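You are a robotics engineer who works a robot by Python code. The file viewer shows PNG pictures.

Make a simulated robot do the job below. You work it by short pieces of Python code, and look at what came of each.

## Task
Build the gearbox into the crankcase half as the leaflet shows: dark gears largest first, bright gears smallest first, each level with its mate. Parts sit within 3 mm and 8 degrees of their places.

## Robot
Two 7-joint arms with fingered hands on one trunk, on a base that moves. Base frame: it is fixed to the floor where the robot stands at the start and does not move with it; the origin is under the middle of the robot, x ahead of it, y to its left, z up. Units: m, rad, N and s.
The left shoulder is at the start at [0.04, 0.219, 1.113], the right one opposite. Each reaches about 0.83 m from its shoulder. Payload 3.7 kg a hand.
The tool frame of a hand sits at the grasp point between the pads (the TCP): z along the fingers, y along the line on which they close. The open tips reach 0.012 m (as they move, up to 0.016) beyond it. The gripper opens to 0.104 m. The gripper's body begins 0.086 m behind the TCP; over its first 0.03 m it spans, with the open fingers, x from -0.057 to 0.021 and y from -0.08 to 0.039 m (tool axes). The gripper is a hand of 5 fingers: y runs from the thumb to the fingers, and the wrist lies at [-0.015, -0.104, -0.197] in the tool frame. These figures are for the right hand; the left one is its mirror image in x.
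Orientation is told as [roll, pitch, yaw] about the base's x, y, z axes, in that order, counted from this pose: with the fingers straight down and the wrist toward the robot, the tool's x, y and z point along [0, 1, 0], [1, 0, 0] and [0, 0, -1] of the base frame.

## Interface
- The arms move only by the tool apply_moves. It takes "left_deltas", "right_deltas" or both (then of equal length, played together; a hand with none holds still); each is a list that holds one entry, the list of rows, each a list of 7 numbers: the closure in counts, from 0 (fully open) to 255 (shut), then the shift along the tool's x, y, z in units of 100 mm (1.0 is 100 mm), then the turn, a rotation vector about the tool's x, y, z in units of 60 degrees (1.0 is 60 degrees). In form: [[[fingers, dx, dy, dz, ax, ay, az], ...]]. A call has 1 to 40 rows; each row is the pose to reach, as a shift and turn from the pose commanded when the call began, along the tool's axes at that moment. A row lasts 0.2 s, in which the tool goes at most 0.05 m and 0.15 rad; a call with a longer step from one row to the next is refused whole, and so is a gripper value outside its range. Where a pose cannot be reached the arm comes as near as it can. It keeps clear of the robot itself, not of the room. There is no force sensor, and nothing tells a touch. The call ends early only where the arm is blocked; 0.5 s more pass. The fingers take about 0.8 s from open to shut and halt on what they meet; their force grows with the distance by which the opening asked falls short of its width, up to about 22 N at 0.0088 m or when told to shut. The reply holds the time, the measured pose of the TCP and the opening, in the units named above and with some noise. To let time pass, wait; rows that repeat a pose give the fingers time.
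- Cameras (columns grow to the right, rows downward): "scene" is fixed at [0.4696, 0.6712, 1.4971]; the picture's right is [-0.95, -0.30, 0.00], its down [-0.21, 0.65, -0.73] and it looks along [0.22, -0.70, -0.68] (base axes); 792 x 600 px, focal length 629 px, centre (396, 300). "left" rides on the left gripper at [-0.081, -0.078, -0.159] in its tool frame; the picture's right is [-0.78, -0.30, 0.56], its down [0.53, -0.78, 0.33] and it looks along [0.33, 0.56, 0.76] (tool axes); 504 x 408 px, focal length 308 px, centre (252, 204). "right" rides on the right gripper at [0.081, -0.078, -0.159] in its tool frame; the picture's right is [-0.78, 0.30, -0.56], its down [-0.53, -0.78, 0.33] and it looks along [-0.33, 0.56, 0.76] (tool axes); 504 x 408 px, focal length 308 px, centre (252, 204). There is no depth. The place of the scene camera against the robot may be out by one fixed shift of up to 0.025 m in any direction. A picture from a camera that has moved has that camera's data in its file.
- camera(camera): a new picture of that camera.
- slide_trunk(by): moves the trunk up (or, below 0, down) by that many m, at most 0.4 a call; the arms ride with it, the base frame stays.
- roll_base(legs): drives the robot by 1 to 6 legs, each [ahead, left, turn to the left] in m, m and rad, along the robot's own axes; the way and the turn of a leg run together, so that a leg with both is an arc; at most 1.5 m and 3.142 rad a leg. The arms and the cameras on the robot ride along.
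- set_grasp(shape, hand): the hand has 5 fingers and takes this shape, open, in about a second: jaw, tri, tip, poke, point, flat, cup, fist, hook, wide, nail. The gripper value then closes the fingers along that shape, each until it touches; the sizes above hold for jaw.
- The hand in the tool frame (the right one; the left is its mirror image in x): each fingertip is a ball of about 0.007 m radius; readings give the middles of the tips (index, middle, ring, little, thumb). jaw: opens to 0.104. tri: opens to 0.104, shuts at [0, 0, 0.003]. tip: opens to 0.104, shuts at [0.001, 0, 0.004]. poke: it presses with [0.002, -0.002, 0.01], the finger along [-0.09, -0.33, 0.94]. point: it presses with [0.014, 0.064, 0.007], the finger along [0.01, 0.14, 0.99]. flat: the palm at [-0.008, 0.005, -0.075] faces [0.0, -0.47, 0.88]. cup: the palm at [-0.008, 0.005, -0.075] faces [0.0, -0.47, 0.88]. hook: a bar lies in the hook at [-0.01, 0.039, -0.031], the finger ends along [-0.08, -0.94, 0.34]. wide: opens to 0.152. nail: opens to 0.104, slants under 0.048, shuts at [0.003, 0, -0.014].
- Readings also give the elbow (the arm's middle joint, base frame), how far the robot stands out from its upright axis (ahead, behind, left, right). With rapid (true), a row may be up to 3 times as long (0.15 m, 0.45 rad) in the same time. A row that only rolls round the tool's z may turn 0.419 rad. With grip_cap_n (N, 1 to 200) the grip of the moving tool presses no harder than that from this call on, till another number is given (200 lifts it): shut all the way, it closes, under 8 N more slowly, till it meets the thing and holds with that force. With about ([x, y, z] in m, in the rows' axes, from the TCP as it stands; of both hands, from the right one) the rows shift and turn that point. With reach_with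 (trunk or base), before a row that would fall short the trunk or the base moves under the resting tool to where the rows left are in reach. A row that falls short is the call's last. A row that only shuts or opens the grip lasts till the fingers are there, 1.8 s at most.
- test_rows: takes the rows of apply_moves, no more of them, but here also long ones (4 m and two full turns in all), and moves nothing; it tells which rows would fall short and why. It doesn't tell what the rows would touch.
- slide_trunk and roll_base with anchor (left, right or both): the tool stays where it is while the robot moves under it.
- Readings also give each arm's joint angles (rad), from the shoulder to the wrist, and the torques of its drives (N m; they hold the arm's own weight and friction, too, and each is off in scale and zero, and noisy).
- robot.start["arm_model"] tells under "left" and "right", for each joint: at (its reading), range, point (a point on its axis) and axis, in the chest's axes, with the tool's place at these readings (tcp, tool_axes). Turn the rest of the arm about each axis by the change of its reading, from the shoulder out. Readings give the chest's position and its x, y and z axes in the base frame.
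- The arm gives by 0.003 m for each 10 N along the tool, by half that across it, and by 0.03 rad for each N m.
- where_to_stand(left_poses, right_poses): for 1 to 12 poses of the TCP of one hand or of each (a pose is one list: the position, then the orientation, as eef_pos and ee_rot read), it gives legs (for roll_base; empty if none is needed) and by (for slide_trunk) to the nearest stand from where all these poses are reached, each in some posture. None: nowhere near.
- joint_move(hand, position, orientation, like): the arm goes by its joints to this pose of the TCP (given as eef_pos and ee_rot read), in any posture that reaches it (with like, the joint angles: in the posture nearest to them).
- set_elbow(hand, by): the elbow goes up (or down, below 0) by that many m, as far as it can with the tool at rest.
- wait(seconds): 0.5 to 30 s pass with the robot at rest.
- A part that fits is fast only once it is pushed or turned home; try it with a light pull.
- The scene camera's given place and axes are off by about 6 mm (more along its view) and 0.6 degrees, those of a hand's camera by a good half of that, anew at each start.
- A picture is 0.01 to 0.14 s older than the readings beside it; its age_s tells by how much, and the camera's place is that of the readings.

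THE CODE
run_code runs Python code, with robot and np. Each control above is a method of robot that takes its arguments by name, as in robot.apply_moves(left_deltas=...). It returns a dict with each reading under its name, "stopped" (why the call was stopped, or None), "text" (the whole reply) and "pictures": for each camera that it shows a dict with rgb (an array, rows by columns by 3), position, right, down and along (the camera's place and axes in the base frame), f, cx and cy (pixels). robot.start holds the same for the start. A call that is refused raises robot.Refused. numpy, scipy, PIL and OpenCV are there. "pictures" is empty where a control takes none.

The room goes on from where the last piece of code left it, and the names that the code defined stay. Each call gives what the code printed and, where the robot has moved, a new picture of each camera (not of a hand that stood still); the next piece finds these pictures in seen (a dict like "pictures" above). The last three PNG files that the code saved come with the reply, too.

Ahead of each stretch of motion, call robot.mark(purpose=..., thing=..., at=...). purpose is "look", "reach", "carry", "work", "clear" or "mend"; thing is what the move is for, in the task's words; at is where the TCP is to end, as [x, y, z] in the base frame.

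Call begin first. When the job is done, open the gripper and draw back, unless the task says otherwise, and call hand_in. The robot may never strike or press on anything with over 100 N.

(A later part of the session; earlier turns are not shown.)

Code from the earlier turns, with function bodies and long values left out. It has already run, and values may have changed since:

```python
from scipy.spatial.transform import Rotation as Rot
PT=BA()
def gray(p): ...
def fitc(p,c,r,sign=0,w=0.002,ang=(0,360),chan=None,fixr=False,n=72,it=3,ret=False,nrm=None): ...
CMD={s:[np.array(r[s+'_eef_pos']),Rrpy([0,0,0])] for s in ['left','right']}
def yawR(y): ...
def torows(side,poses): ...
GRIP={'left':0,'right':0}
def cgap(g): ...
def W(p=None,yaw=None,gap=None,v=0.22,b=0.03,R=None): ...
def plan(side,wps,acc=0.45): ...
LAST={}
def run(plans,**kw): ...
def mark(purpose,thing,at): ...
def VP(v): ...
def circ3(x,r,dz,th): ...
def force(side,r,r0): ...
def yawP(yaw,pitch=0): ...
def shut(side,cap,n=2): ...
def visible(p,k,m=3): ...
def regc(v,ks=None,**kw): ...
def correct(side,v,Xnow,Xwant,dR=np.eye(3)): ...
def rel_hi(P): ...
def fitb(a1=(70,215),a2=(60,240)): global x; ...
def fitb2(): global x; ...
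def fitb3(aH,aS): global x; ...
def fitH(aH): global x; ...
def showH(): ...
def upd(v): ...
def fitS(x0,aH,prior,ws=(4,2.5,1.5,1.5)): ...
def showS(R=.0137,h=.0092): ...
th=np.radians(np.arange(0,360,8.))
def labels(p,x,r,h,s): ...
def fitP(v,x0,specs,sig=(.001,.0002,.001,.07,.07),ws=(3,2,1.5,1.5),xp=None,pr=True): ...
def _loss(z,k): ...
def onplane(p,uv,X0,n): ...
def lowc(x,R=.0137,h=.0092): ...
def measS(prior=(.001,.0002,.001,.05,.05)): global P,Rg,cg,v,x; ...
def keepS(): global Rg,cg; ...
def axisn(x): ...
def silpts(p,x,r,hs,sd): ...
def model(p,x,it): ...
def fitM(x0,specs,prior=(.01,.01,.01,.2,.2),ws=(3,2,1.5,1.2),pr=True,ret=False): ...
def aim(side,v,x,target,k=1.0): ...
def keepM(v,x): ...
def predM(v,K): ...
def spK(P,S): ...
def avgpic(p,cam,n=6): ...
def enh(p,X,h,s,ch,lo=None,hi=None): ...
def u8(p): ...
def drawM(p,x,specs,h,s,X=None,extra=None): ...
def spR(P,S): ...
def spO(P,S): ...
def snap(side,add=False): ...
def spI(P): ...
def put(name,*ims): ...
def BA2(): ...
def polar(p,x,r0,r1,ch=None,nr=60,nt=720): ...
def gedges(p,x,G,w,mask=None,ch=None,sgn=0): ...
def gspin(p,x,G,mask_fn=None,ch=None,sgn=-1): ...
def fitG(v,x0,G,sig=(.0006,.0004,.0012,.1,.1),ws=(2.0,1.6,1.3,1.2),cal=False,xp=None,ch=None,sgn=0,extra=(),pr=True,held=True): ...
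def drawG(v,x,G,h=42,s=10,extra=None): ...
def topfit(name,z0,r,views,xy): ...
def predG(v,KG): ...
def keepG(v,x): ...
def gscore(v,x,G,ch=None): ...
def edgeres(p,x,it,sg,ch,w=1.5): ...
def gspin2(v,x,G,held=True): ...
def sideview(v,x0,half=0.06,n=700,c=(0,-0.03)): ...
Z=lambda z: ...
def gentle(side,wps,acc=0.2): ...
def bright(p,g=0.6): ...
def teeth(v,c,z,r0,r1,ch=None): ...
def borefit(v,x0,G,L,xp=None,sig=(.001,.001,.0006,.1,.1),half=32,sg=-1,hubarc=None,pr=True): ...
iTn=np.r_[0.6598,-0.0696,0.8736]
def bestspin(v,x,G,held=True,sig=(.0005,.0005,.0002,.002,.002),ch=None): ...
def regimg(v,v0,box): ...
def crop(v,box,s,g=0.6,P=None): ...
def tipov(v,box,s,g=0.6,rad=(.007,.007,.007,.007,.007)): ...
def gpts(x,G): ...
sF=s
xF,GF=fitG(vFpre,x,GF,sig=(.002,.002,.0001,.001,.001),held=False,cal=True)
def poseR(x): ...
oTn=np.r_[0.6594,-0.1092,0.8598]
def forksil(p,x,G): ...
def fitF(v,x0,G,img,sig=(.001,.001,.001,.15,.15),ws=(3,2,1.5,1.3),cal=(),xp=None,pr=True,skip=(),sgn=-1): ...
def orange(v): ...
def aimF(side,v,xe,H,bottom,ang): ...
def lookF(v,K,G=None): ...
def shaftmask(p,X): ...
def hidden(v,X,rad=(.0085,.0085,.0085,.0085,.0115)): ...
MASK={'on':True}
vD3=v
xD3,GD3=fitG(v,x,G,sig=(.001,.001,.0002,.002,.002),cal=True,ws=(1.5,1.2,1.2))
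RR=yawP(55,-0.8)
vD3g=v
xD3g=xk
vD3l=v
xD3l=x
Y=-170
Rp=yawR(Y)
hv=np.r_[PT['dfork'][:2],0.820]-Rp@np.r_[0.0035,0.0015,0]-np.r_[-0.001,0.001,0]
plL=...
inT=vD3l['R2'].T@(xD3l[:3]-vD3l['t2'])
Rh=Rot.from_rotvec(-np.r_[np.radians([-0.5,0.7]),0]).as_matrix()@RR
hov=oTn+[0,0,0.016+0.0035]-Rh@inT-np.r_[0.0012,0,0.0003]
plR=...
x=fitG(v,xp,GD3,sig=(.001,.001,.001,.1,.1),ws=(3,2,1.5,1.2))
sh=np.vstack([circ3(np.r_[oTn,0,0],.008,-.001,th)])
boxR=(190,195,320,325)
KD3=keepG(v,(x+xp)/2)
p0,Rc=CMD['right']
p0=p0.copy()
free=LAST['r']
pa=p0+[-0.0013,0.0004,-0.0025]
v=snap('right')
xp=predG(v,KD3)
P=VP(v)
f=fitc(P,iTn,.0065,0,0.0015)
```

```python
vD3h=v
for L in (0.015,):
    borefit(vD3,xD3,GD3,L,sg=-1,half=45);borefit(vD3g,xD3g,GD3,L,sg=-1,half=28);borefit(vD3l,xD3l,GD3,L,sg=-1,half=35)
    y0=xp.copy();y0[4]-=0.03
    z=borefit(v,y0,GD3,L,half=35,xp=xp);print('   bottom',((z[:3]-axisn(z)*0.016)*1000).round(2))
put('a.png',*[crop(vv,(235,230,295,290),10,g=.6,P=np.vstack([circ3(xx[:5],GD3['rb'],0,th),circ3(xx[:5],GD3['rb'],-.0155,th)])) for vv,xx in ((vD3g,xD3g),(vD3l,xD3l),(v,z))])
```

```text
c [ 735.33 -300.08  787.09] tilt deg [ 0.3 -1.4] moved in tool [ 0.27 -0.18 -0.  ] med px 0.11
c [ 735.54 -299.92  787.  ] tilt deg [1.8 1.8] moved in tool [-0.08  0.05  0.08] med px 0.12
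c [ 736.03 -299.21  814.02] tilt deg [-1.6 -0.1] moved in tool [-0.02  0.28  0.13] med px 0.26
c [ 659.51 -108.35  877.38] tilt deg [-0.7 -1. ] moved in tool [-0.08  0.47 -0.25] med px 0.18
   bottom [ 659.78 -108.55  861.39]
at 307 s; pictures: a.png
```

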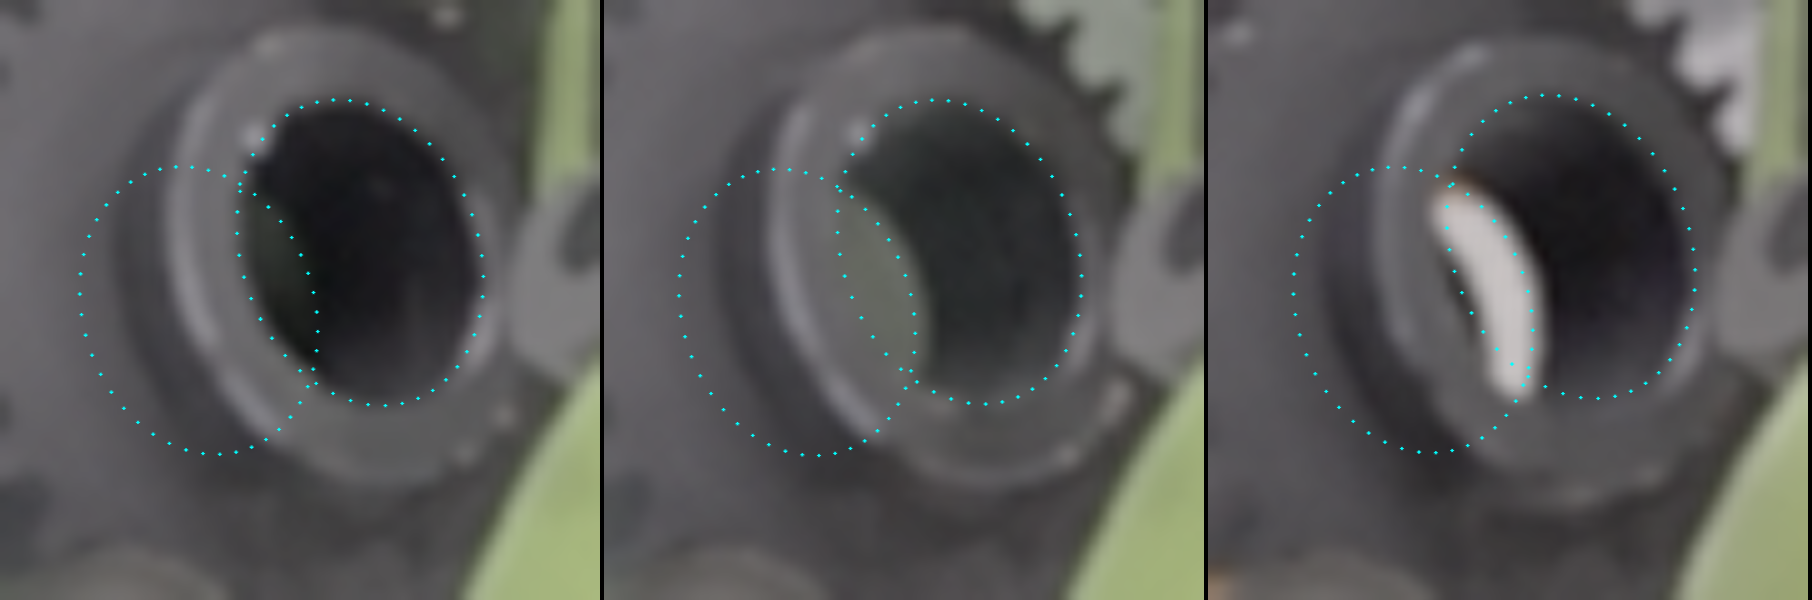

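```python
p0,Rc=CMD['right'];p0=p0.copy()
pa=p0+[-0.0005,-0.0003,0]
rows=[(pa-[0,0,z],Rc,255) for z in (0.0008,0.002,0.0038,0.006,0.009,0.0118)]
r=run({'right':rows});print(force('right',r,free).round(1))
v=snap('right');v['p']=avgpic(v['p'],'right',3);regc(v,['dnear','f','crank','c','e','d'])
xp=predG(v,KD3);print((xp[:3]*1000).round(2))
put('a.png',crop(v,boxR,7,g=.6,P=np.vstack([gpts(xp,GD3)[0],circ3(np.r_[oTn,0,0],.007,0,th)])),crop(v,boxR,7,g=.6))
```

```text
right t 308.4 rows 6 pos [ 656.7 -108.6  840.1] err [-0.2  1.1  1. ] rot [-0.1 -1.4 55.1] gap 0.0352 q [ 1.61  0.71 -1.9   1.96  1.17 -0.65  0.5 ]
   tips [[1.4, 25.2, -13.0], [-8.4, -2.1, -59.3], [-24.9, -3.4, -65.2], [-37.1, -6.5, -70.1], [2.2, -26.1, -15.2]]
[ 1.3  0.1 -0.3]
right tcp(cam) [ 657.1  -108.16  839.56] -cmd [0.16 1.57 0.43] rot [-0.09 -1.43 55.06]
reg ['dnear', 'f', 'crank', 'c', 'e', 'd'] res px [ 0.16 -0.09  0.01  0.08 -0.03  0.06 -0.07  0.07 -0.35 -0.25  0.2   0.1 ] 
  tcp [ 658.34 -109.61  839.44] -cmd [1.4  0.12 0.31] [-0.18 -1.37 55.08]
[ 657.81 -109.08  865.17]
at 308 s; pictures: scene, right, a.png
```

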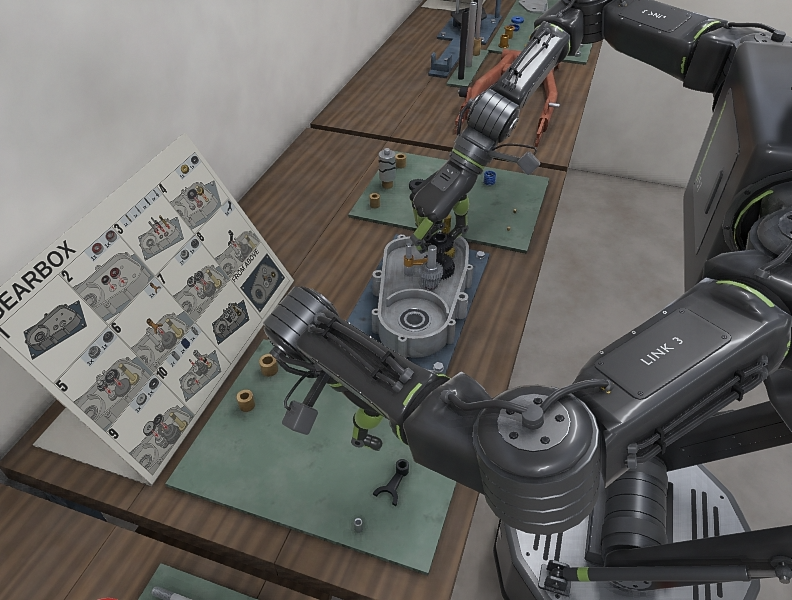

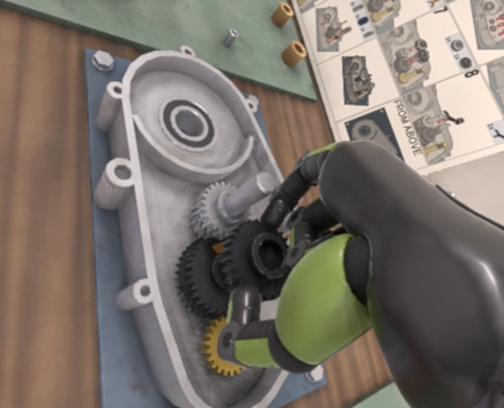

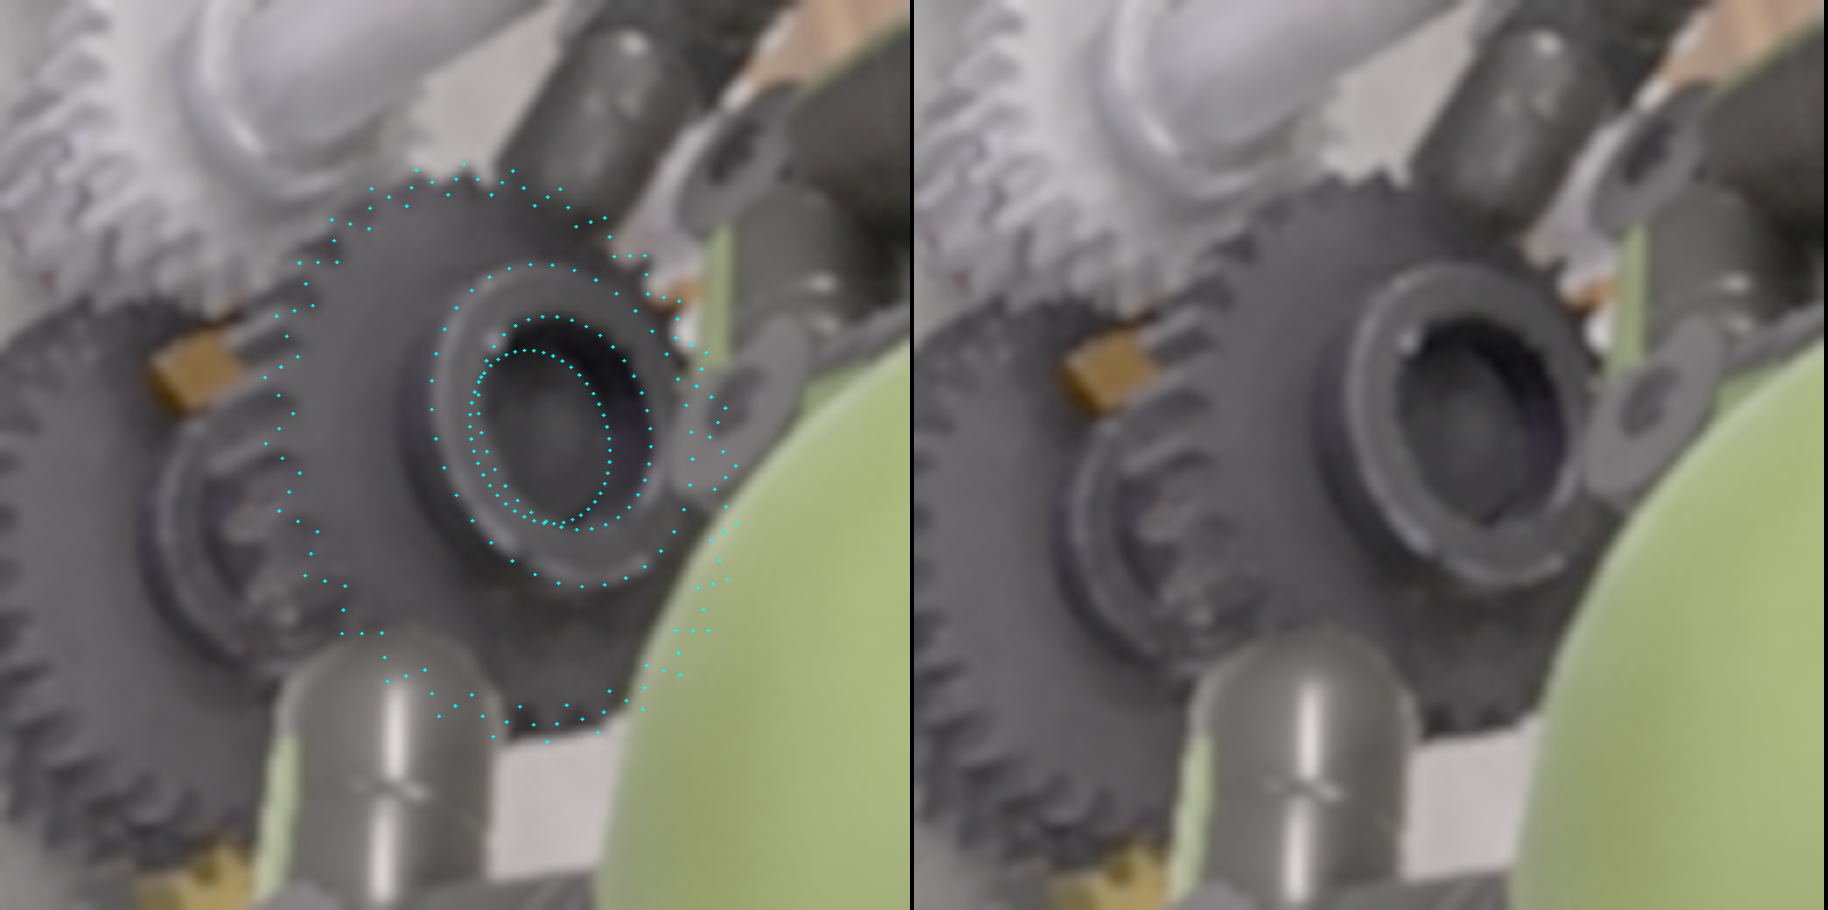

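```python
p0,Rc=CMD['right'];p0=p0.copy()
pr_=p0+[0.0008,0,-0.001]
mark('clear','third dark gear',pr_+[0,0,0.052])
g=cgap(0.046)
rows=[(pr_,Rc,255),(pr_,Rc,g)]+[(pr_+[0,0,z],Rc,g) for z in (0.003,0.015,0.032,0.046,0.052)]
r=run({'right':rows})
MASK['on']=True
v=snap('right');v['p']=avgpic(v['p'],'right',4);regc(v,['dnear','f','crank','c','e','d']);vD3done=v
x=bestspin(v,np.r_[0.6595,-0.1093,0.8355,0,0,0],GD3)
xx=fitG(v,x,GD3,sig=(.001,.001,.004,.02,.02))
vb=dict(v);vb['p']=bright(v['p'],0.6);a=drawG(vb,xx,GD3,h=50,s=8)
MASK['on']=False
v=snap('left');v['p']=avgpic(v['p'],'left',4);regc(v,['dfork']);vKpre=v
GK=dict(GF);GK.update(a=4.77,rt=.0172,rr=.0116,H=.0158)
xK=np.r_[PT['dfork'][:2],0.7868,0,0,np.radians(79.6)]
for t_ in (0.0045,0.005):
    GK['t']=t_
    xK,G=fitG(v,xK,GK,sig=(.002,.002,.0001,.001,.001),cal=True,ws=(3,2,1.5,1.2));print({k:round(float(G[k])*(1000 if k!='a' else 10),2) for k in ('a','rt','rr','rb','rh')})
    _,G2=fitG(sF,xK,GK,sig=(.002,.002,.0001,.001,.001),cal=True,held=False,ws=(1.2,1,1));print({k:round(float(G2[k])*(1000 if k!='a' else 10),2) for k in ('a','rt','rr','rb','rh')})
GK=G
put('a.png',a,crop(v,(245,225,365,325),8,g=.6,P=gpts(xK,GK)[0]))
```

```text
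right t 310.9 rows 7 pos [ 657.9 -111.1  888.8] err [ 0.2 -1.4 -1.3] rot [-0.1 -1.5 54.9] gap 0.0448 q [ 1.74  0.73 -1.87  2.    1.33 -0.71  0.44]
   tips [[0.7, 30.5, -13.6], [-9.0, -4.4, -47.7], [-25.0, -6.5, -54.3], [-35.8, -7.8, -61.6], [0.8, -31.4, -13.7]]
right tcp(cam) [ 658.96 -111.19  889.28] -cmd [ 1.22 -1.46 -0.85] rot [-0.13 -1.4  55.01]
reg ['dnear', 'f', 'crank', 'c', 'e', 'd'] res px [ 0.06 -0.09 -0.04  0.06  0.1   0.   -0.    0.06 -0.18 -0.    0.03 -0.05] 
  tcp [ 659.16 -110.47  889.56] -cmd [ 1.41 -0.74 -0.57] [-0.1  -1.42 55.08]
[np.float32(8.7), np.float32(12.1), np.float32(12.9), np.float32(13.0), np.float32(13.0), np.float32(13.1), np.float32(8.3), np.float32(8.6)]
c [ 658.84 -109.54  836.55] tilt [0.3 0.8] spin 5.3 moved in tool [ 0.34 -0.35 -1.06] res ['-0.13/0.43/25', '-0.09/0.63/22', '0.01/0.36/48', '0.48/0.48/9', '0.05/0.15/26']
left tcp(cam) [605.46 276.47 819.5 ] -cmd [ 0.27  3.91 -0.5 ] rot [-1.6000e-01 -2.1000e-01 -1.6971e+02]
reg ['dfork'] res px [0.04 0.02] 
  tcp [606.56 277.75 818.39] -cmd [ 1.37  5.18 -1.61] [-2.6000e-01 -7.0000e-02 -1.6969e+02]
c [603.43 270.06 786.8 ] tilt [-0.  0.] spin 78.3 moved in tool [-0.18 -0.14  0.  ] res ['-0.10/0.37/15', '0.01/0.13/25', '-0.68/0.68/8', '0.05/0.12/36', '0.06/0.29/35']
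{'a': 47.96, 'rt': 17.81, 'rr': 10.77, 'rb': 5.44, 'rh': 8.33}
c [603.43 270.29 786.8 ] tilt [-0.  0.] spin 79.6 moved in tool [-0.    0.23 -0.  ] res ['-0.03/0.31/25', '0.00/0.17/24', '-0.38/0.38/7', '-0.03/0.15/36', '0.01/0.13/36']
{'a': 48.84, 'rt': 17.81, 'rr': 10.9, 'rb': 5.14, 'rh': 8.54}
c [603.45 270.02 786.8 ] tilt [-0. -0.] spin 78.1 moved in tool [ 0.04 -0.01 -0.  ] res ['-0.02/0.36/14', '0.00/0.11/25', '-0.36/0.42/7', '0.04/0.13/36', '0.03/0.30/35']
{'a': 48.11, 'rt': 17.99, 'rr': 10.75, 'rb': 5.45, 'rh': 8.34}
c [603.42 270.28 786.8 ] tilt [-0.  0.] spin 79.4 moved in tool [-0.02  0.26 -0.  ] res ['0.00/0.39/26', '0.01/0.24/24', '-0.21/0.21/7', '-0.00/0.15/36', '0.01/0.12/36']
{'a': 49.28, 'rt': 18.03, 'rr': 11.24, 'rb': 5.14, 'rh': 8.54}
at 311 s; pictures: scene, right, a.png
```

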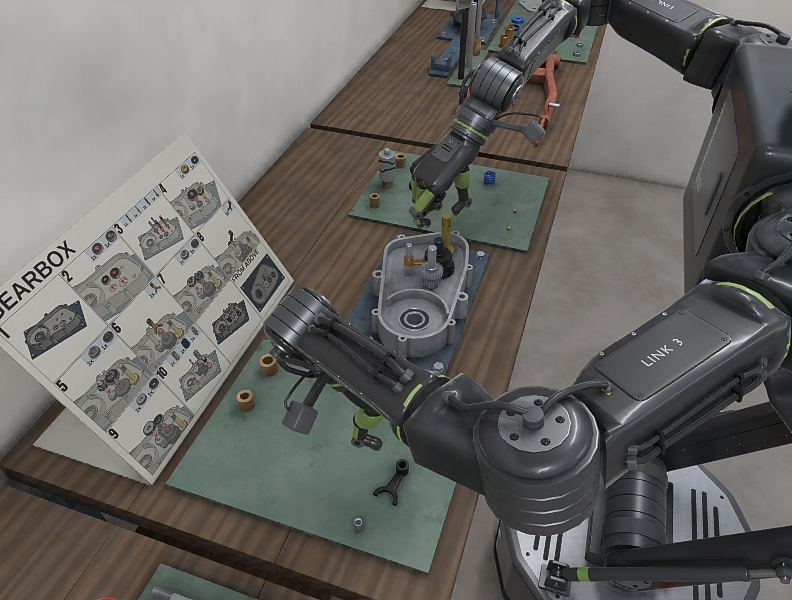

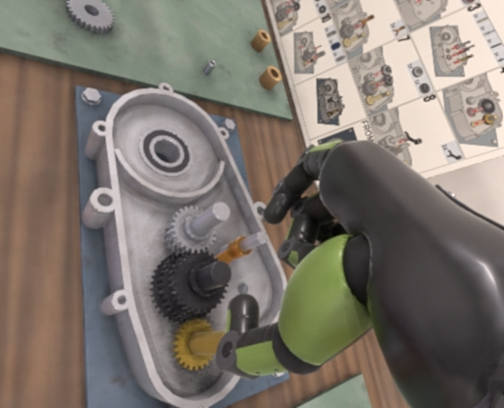

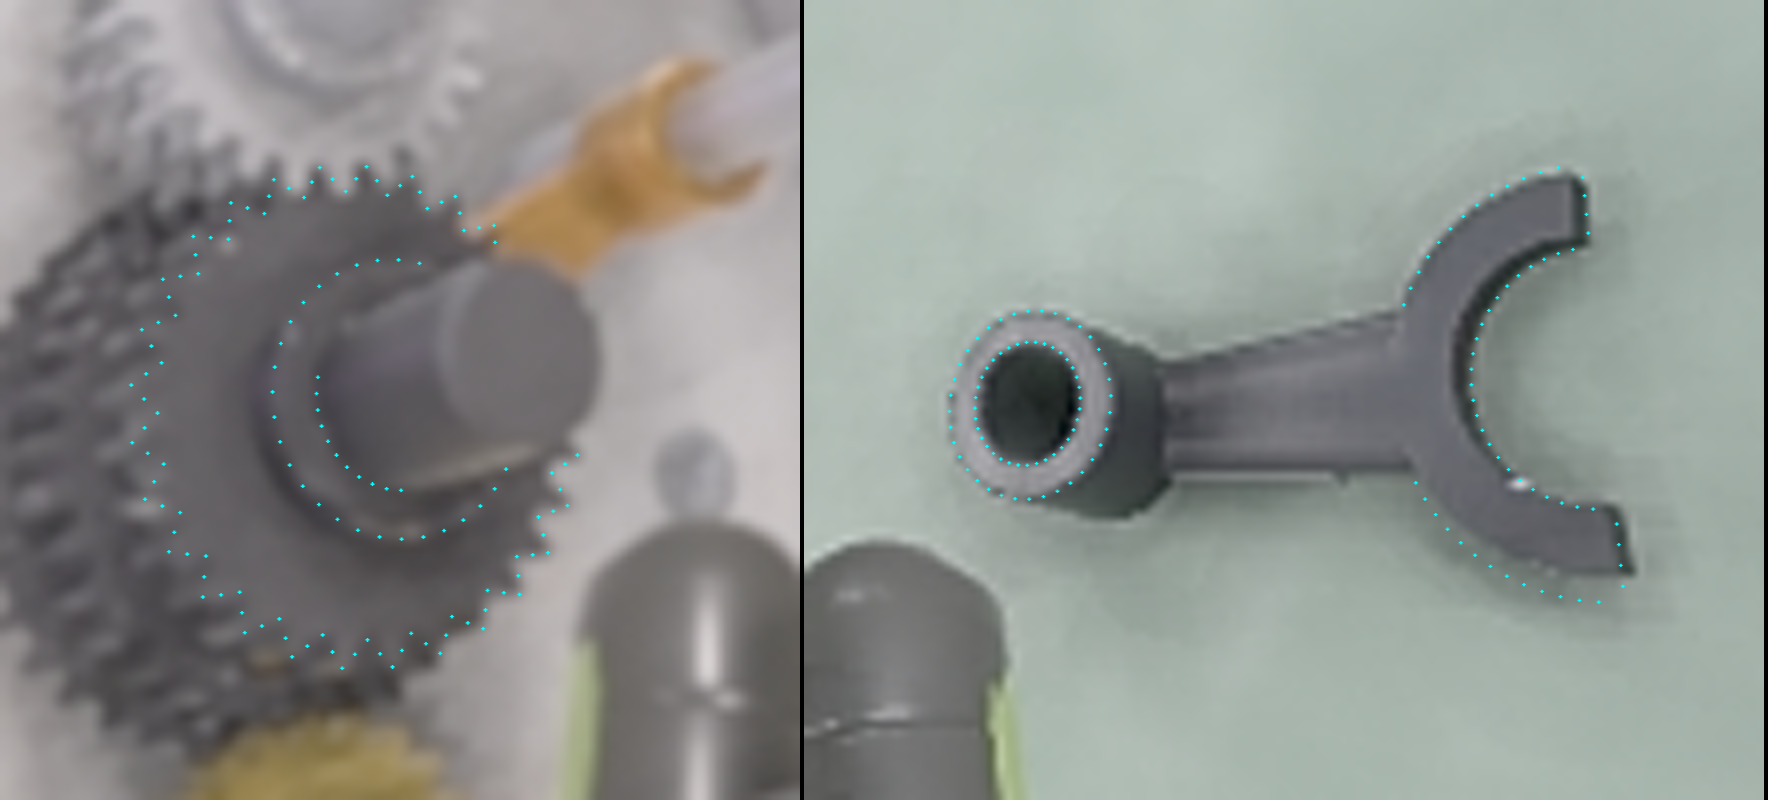

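```python
v=vKpre;v['dp']=np.zeros(6);v['t2'],v['R2']=v['t'].copy(),v['R']
GK=dict(GF);GK.update(a=4.77,rt=.0170,rr=.0115,H=.0158,t=.005,rh=.0087,e=0.0003)
f=fitc(VP(v),np.r_[PT['dfork'][:2],0.7868],.0052,1,0.002);print(f)
xK=np.r_[f[0],0,0,np.radians(79)]
xK,GK=fitF(v,xK,GK,gray(v['p']),sig=(.002,.002,.0001,.001,.001),cal=('a','rt','rr','rh','e'),sgn=1);print(GK)
fitF(v,xK,GK,gray(v['p']),sig=(.002,.002,.0005,.1,.1),sgn=1)
xs,G2=fitF(sF,np.r_[PT['dfork'][:2],xK[2:]],GK,gray(sF['p']),sig=(.002,.002,.0001,.001,.001),cal=('a','rt','rr','rh','e'),sgn=1,ws=(1.3,1,1));print(G2)
print('rel',(xK[:3]-v['t2'])*1000)
put('a.png',crop(v,(245,225,365,325),8,g=.6,P=forksil(VP(v),xK,GK)[0]))
```

```text
(array([0.60195238, 0.26820236, 0.7868    ]), np.float64(0.005462397949437191), np.float64(0.06421360954579364))
c [601.92 267.94 786.8 ] tilt [-0.  0.] droop 0.0 roll -0.0 spin 79.3 moved [ 0.26  0.08 -0.  ] ['0.01/0.13/23', '0.01/0.12/29', '-0.02/0.10/8', '-0.03/0.13/22', '-0.06/0.13/7', '0.13/0.26/7']
{'fork': 1, 'N': 1, 'a': np.float64(4.69484240093704), 'rt': np.float64(0.01647957879429174), 'rr': np.float64(0.011065588924732733), 'rb': np.float64(0.005232166958501856), 'rh': np.float64(0.008488104232093839), 'H': 0.0158, 't': 0.005, 'e': np.float64(0.0010750635542336898)}
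c [601.96 267.93 786.74] tilt [-0.2  0.9] droop 0.4 roll -0.8 spin 79.1 moved [ 0.01 -0.03  0.06] ['-0.00/0.13/23', '0.00/0.08/29', '0.01/0.10/8', '-0.01/0.11/22', '-0.06/0.12/7', '0.12/0.19/7']
c [603.54 270.15 786.8 ] tilt [-0.  0.] droop 0.0 roll -0.0 spin 79.1 moved [ 0.22  0.3  -0.  ] ['0.03/0.11/28', '0.04/0.10/29', '-0.00/0.10/8', '-0.00/0.05/22', '-0.00/0.05/7', '0.05/0.05/7']
{'fork': 1, 'N': 1, 'a': np.float64(4.659139530669099), 'rt': np.float64(0.0165217803081198), 'rr': np.float64(0.010888995151761435), 'rb': np.float64(0.005232166958501856), 'rh': np.float64(0.008476638780407211), 'H': 0.0158, 't': 0.005, 'e': np.float64(0.0012835145877899822)}
rel [ -3.53234105  -8.53856775 -32.70194793]
at 311 s; pictures: a.png
```

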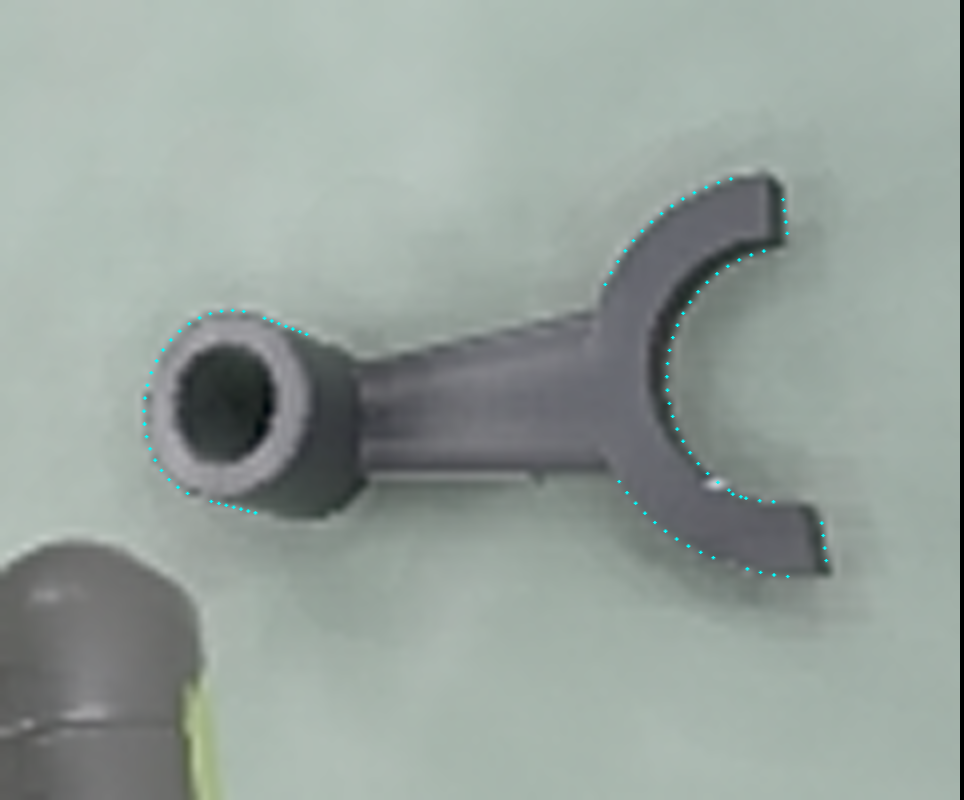

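```python
pg=CMD['left'][0]+[-0.0032,-0.0051,0];pg[2]=0.7797
mark('reach','dark fork',pg)
r=robot.set_grasp(shape='jaw',hand='left');LAST['r']=r;GRIP['left']=0;free=r
RR=yawP(-33,-1.0)
hvR=np.r_[PT['D4'][:2],0.850]-RR@np.r_[0.001,0.0005,0]*[1,1,0]-np.r_[0.0012,-0.0005,0]
plR=plan('right',[W(np.r_[0.71,-0.24,0.895],yaw=10,v=0.24,b=0.06),W(hvR+[-0.005,0.012,0.025],R=RR,gap=0.042,v=0.24,b=0.025),W(hvR,v=0.12)])
p0=CMD['left'][0].copy();g=cgap(0.028)
rowsL=[(p0+(pg-p0)*np.r_[sx,sx,s_],Rp,g*c) for sx,s_,c in ((.3,0.05,.3),(.6,0.17,.6),(.85,0.35,.9),(1,0.55,1),(1,0.75,1),(1,0.9,1),(1,1.0,1))]
print(len(plR))
r=run({'left':rowsL,'right':plR});print(force('left',r,free).round(1))
v=snap('left');v['p']=avgpic(v['p'],'left',3);v['t2'],v['R2']=v['t'].copy(),v['R'];vKopen=v
f=fitc(VP(v),xK[:3],.0052,1,0.003);print(f)
x=fitF(v,np.r_[f[0],xK[3:]],GK,gray(v['p']),sig=(.003,.003,.0001,.001,.001),sgn=1,skip=(3,4,5));print('in tool',v['R2'].T@(f[0]-v['t2'])*1000)
put('a.png',crop(v,(180,170,360,340),5,g=0.6,P=forksil(VP(v),np.r_[f[0],0,0,x[5]],GK)[0]))
```

```text
15
left t 316.0 rows 15 pos [600.8 268.5 779.7] err [-1.2  1.   0. ] rot [  -0.2   -0.2 -169.7] gap 0.0286 q [ 1.27  0.89 -1.58  1.4   1.83 -1.8  -2.44]
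   tips [[-6.3, 20.2, 4.1], [11.0, 21.2, 4.4], [28.3, 22.8, 0.5], [43.3, 24.1, -12.3], [0.5, -21.9, 3.3]]
right t 316.0 rows 15 pos [ 769.3 -376.8  851. ] err [-0.3  0.4  1. ] rot [  0.   -1.  -32.9] gap 0.0422 q [ 1.62  0.92 -1.88  1.71  0.87 -1.23  1.58]
   tips [[1.3, 28.0, -13.8], [-9.0, -4.4, -47.7], [-25.0, -6.5, -54.3], [-35.8, -7.8, -61.6], [0.4, -28.9, -15.7]]
[0.1 0.4 1.2]
left tcp(cam) [602.83 268.31 779.83] -cmd [0.84 0.85 0.13] rot [-1.5000e-01 -1.5000e-01 -1.6964e+02]
(array([0.60199013, 0.26706812, 0.78679987]), np.float64(0.005139062731604766), np.float64(0.23175661369467282))
c [602.37 266.72 786.8 ] tilt [0. 0.] droop -0.0 roll -0.0 spin 79.2 moved [ 0.41 -0.32 -0.01] ['-0.00/0.07/17', '0.00/0.07/29', '-0.13/0.16/8']
in tool [ 1.05311606  1.06393688 -6.96627861]
at 316 s; pictures: scene, right, left, a.png
```

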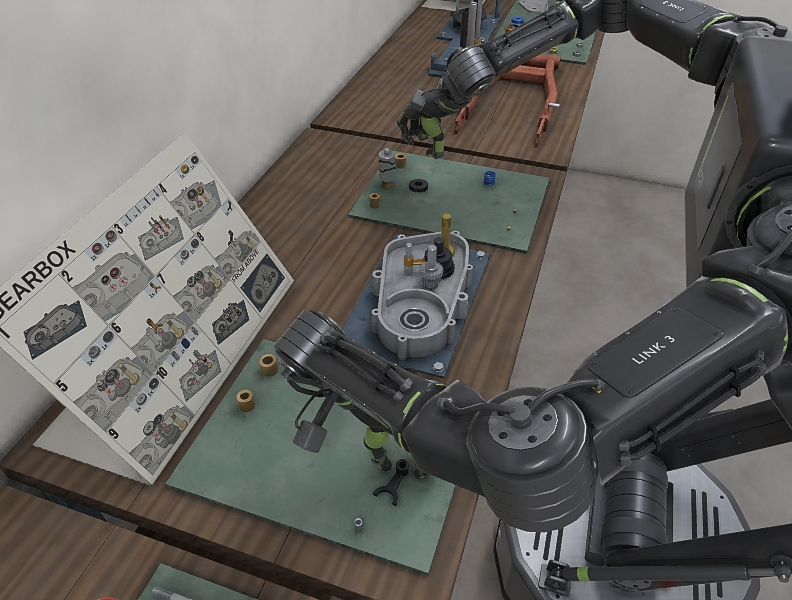

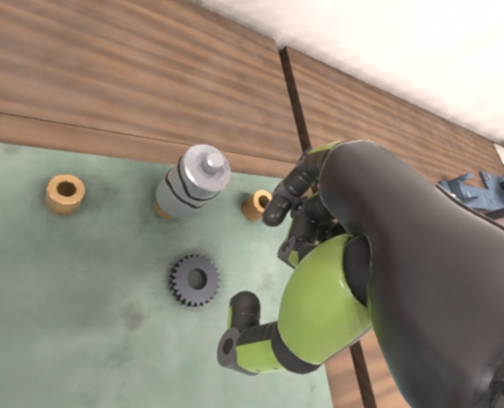

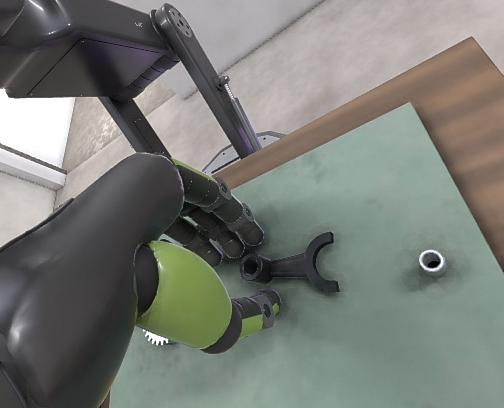

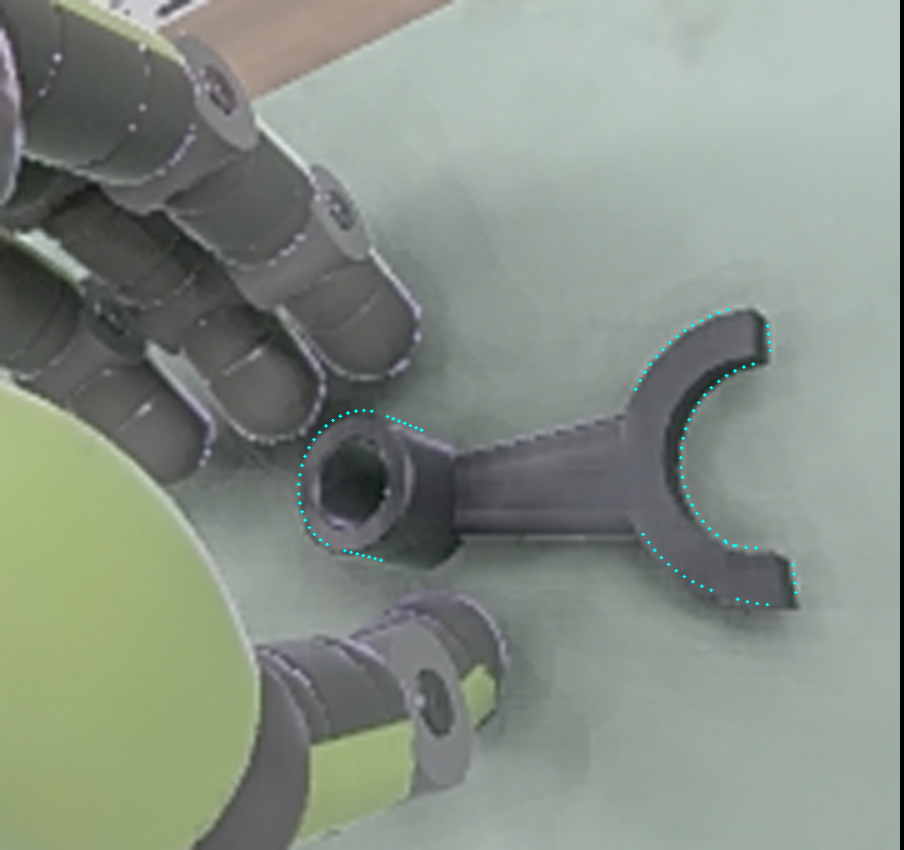

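```python
p0=CMD['left'][0].copy();pa=p0+Rp@np.r_[-0.0026,0,0]+[0,0,0.0003]
r=run({'left':[(pa,Rp,cgap(0.024))]+[(pa,Rp,255)]*2},grip_cap_n=7)
v=snap('left');v['p']=avgpic(v['p'],'left',4);regimg(v,vKopen,[(400,235,470,290),(380,20,503,200)]);vKgrip=v
f=fitc(VP(v),np.r_[v['t2'][:2]+(v['R2']@np.r_[0.004,0.0015,0])[:2],0.7868],.0052,1,0.002);print(f)
xKg=fitF(v,np.r_[f[0],0,0,x[5]],GK,gray(v['p']),sig=(.0005,.0005,.0003,.01,.01),sgn=1,skip=(3,4,5),ws=(8,5,3,2,1.5));print('in tool',v['R2'].T@(xKg[:3]-v['t2'])*1000)
put('a.png',crop(v,(200,200,360,320),6,g=0.5,P=np.vstack([forksil(VP(v),xKg,GK)[0],circ3(xKg[:5],.0052,0,th)])),crop(v,(200,200,360,320),6,g=0.5))
```

```text
left t 317.4 rows 3 pos [601.1 271.8 779.5] err [-0.4  1.8 -0.5] rot [-1.000e-01 -2.000e-01 -1.697e+02] gap 0.0162 q [ 1.27  0.9  -1.58  1.4   1.83 -1.8  -2.45]
   tips [[-5.9, 17.5, 4.1], [11.0, 8.1, 3.4], [27.6, 3.9, 0.6], [42.8, 5.6, -11.9], [0.1, -19.3, 2.5]]
left tcp(cam) [600.77 270.66 779.27] -cmd [-0.77  0.64 -0.73] rot [-1.5000e-01 -1.7000e-01 -1.6969e+02]
flow [-4.69  3.68] 12 tcp [601.88 270.73 779.44] [-1.4000e-01 -1.3000e-01 -1.6954e+02]
(array([0.60205941, 0.26646138, 0.7868    ]), np.float64(0.0058449674048708785), np.float64(0.2740854986412137))
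c [603.12 268.45 786.5 ] tilt [-0.1  0.1] droop 0.1 roll -0.1 spin 79.3 moved [-1.76 -1.4   0.3 ] ['-0.01/0.08/17', '0.00/0.08/29', '-0.14/0.21/8']
in tool [ 2.45636375 -0.78456516 -7.06615939]
at 317 s; pictures: scene, left, a.png
```

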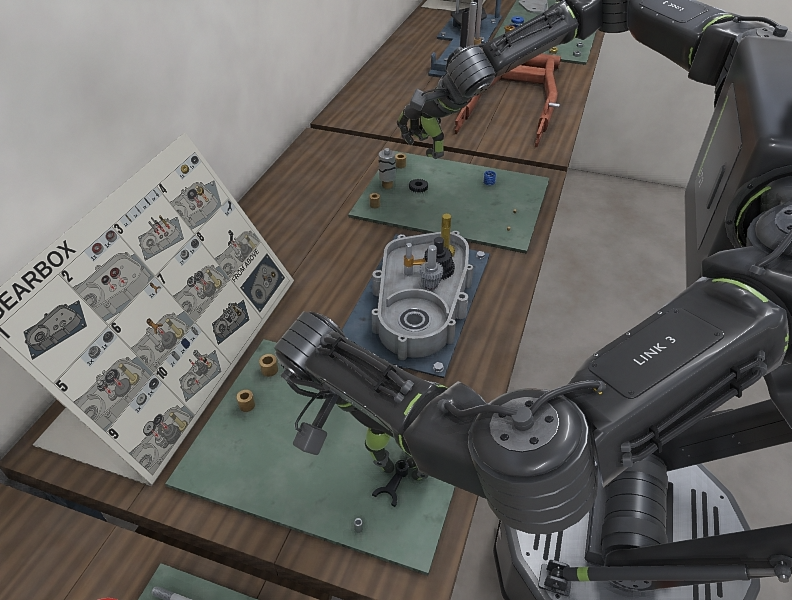

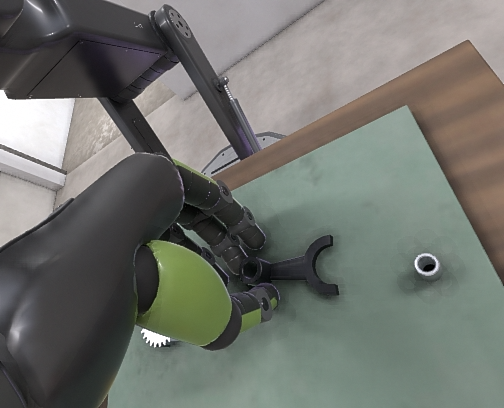

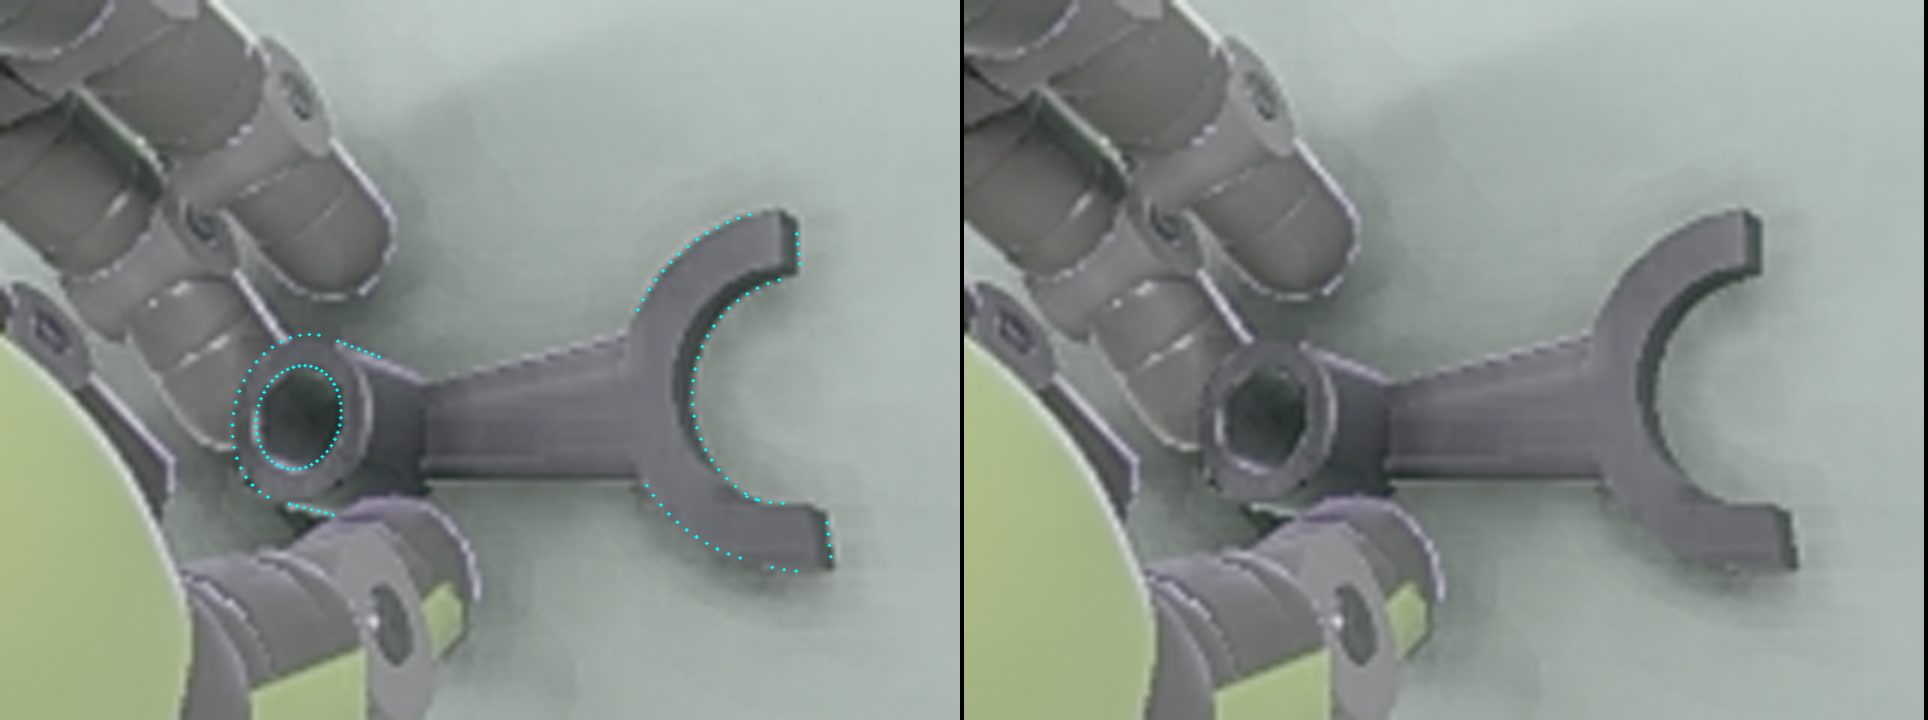

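```python
print(force('left',r,free).round(1))
v=snap('left');v['t2'],v['R2']=v['t'].copy(),v['R']
put('a.png',crop(v,(200,200,360,320),6,g=0.5))
print(r['text'][:900])
```

```text
[0. 0. 1.]
left tcp(cam) [600.77 270.66 779.27] -cmd [-0.77  0.64 -0.73] rot [-1.5000e-01 -1.7000e-01 -1.6969e+02]
time_s: 317.4
left_eef_pos: [0.6011, 0.2718, 0.7795]
left_ee_rot: [-0.002, -0.003, -2.962]
left_finger_gap: 0.0162
left_shape: jaw
left_fingertips: [[-0.0059, 0.0175, 0.0041], [0.011, 0.0081, 0.0034], [0.0276, 0.0039, 0.0006], [0.0428, 0.0056, -0.0119], [0.0001, -0.0193, 0.0025]]
left_joint angles: [1.269, 0.901, -1.58, 1.4, 1.833, -1.805, -2.449]
left_joint torques: [13.67, 2.76, 5.0, 1.48, 0.3, -0.32, 0.28]
left_elbow: [0.4487, 0.393, 1.0607]
right_eef_pos: [0.7693, -0.3771, 0.8508]
right_ee_rot: [0.0, -0.018, -0.574]
right_finger_gap: 0.0422
right_shape: nail
right_fingertips: [[0.0013, 0.028, -0.0138], [-0.009, -0.0044, -0.0477], [-0.025, -0.0065, -0.0543], [-0.0358, -0.0078, -0.0616], [0.0004, -0.0289, -0.0157]]
right_joint angles: [1.618, 0.916, -1.881, 1.707, 0.866, -1.225, 1.583]
right_joint torques: [13.69, -0.29, 6.06, -0.31, -0.7, 0.08, 0.03]
right_elbow: [0.4587, -0.5158, 1.1
at 317 s; pictures: a.png
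```

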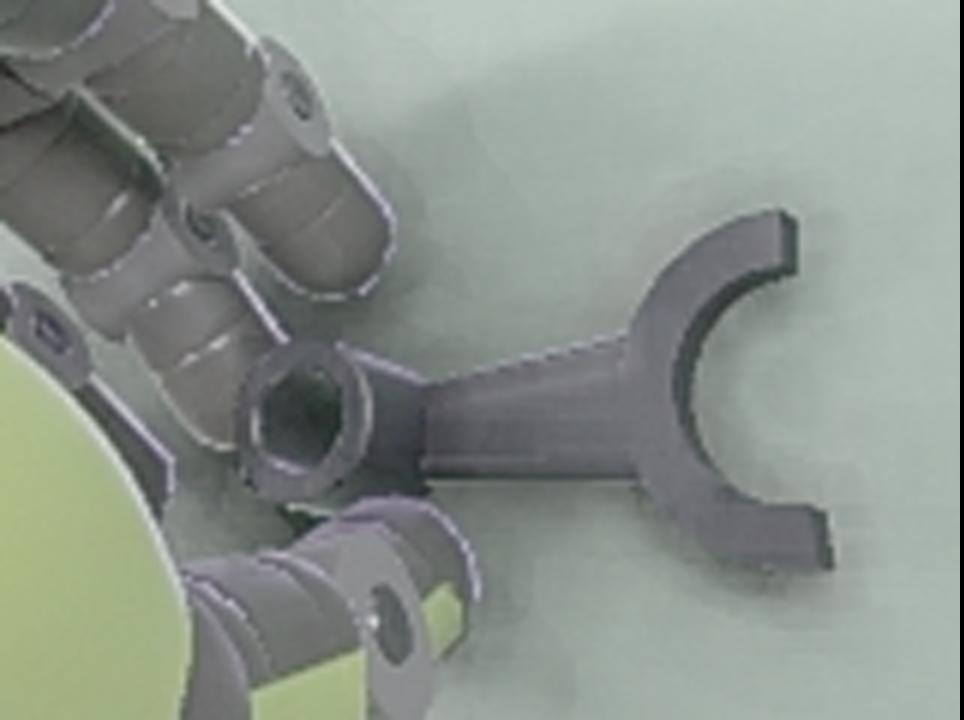

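```python
mark('mend','dark fork',CMD['left'][0]+[0,0,0.002])
p0=CMD['left'][0].copy();pa=p0+Rp@np.r_[-0.0006,-0.0012,0]+[0,0,0.0024]
r=run({'left':[(pa,Rp,cgap(0.026))]*2})
r=shut('left',7,2)
v=snap('left');v['p']=avgpic(v['p'],'left',4);regimg(v,vKopen,[(400,235,470,290),(380,20,503,200)]);vKgrip=v
x0=np.r_[v['t2'][:2]+(v['R2']@np.r_[0.004,0.0015,0])[:2],0.7868,0,0,xKg[5]]
xKg=fitF(v,x0,GK,gray(v['p']),sig=(.001,.001,.0003,.01,.01),sgn=1,skip=(3,4,5),ws=(8,5,3,2,1.5));print('in tool',v['R2'].T@(xKg[:3]-v['t2'])*1000)
put('a.png',crop(v,(200,200,360,320),6,g=0.5,P=np.vstack([forksil(VP(v),xKg,GK)[0],circ3(xKg[:5],.0052,0,th)])),crop(v,(200,200,360,320),6,g=0.5))
```

```text
left t 318.3 rows 2 pos [601.6 272.3 782.9] err [-1.   1.5  0.5] rot [-1.000e-01 -2.000e-01 -1.697e+02] gap 0.0248 q [ 1.28  0.9  -1.58  1.4   1.84 -1.81 -2.45]
   tips [[-6.1, 19.9, 3.5], [11.5, 20.1, 4.0], [28.0, 19.8, 1.1], [43.6, 22.3, -11.6], [-0.7, -21.1, 3.3]]
left t 319.6 rows 2 pos [601.7 272.3 783. ] err [-0.9  1.5  0.6] rot [-1.000e-01 -2.000e-01 -1.697e+02] gap 0.0078 q [ 1.28  0.9  -1.58  1.4   1.83 -1.81 -2.45]
   tips [[-5.4, 11.0, 4.5], [10.5, 7.8, 4.4], [27.9, 4.3, 0.7], [42.3, 5.5, -12.3], [0.0, -15.1, 2.7]]
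left tcp(cam) [602.28 271.32 783.13] -cmd [-0.34  0.5   0.73] rot [  -0.25   -0.25 -169.72]
flow [-7.27  2.38] 12 tcp [603.63 271.67 782.61] [-1.8000e-01 -2.0000e-02 -1.6948e+02]
c [603.32 270.03 786.75] tilt [-0.  -0.1] droop 0.0 roll 0.1 spin 76.1 moved [-2.44 -0.89  0.06] ['0.00/0.08/17', '-0.00/0.07/29', '-0.13/0.14/8']
in tool [ 1.54752862  0.61123709 -4.14156148]
at 320 s; pictures: scene, left, a.png
```

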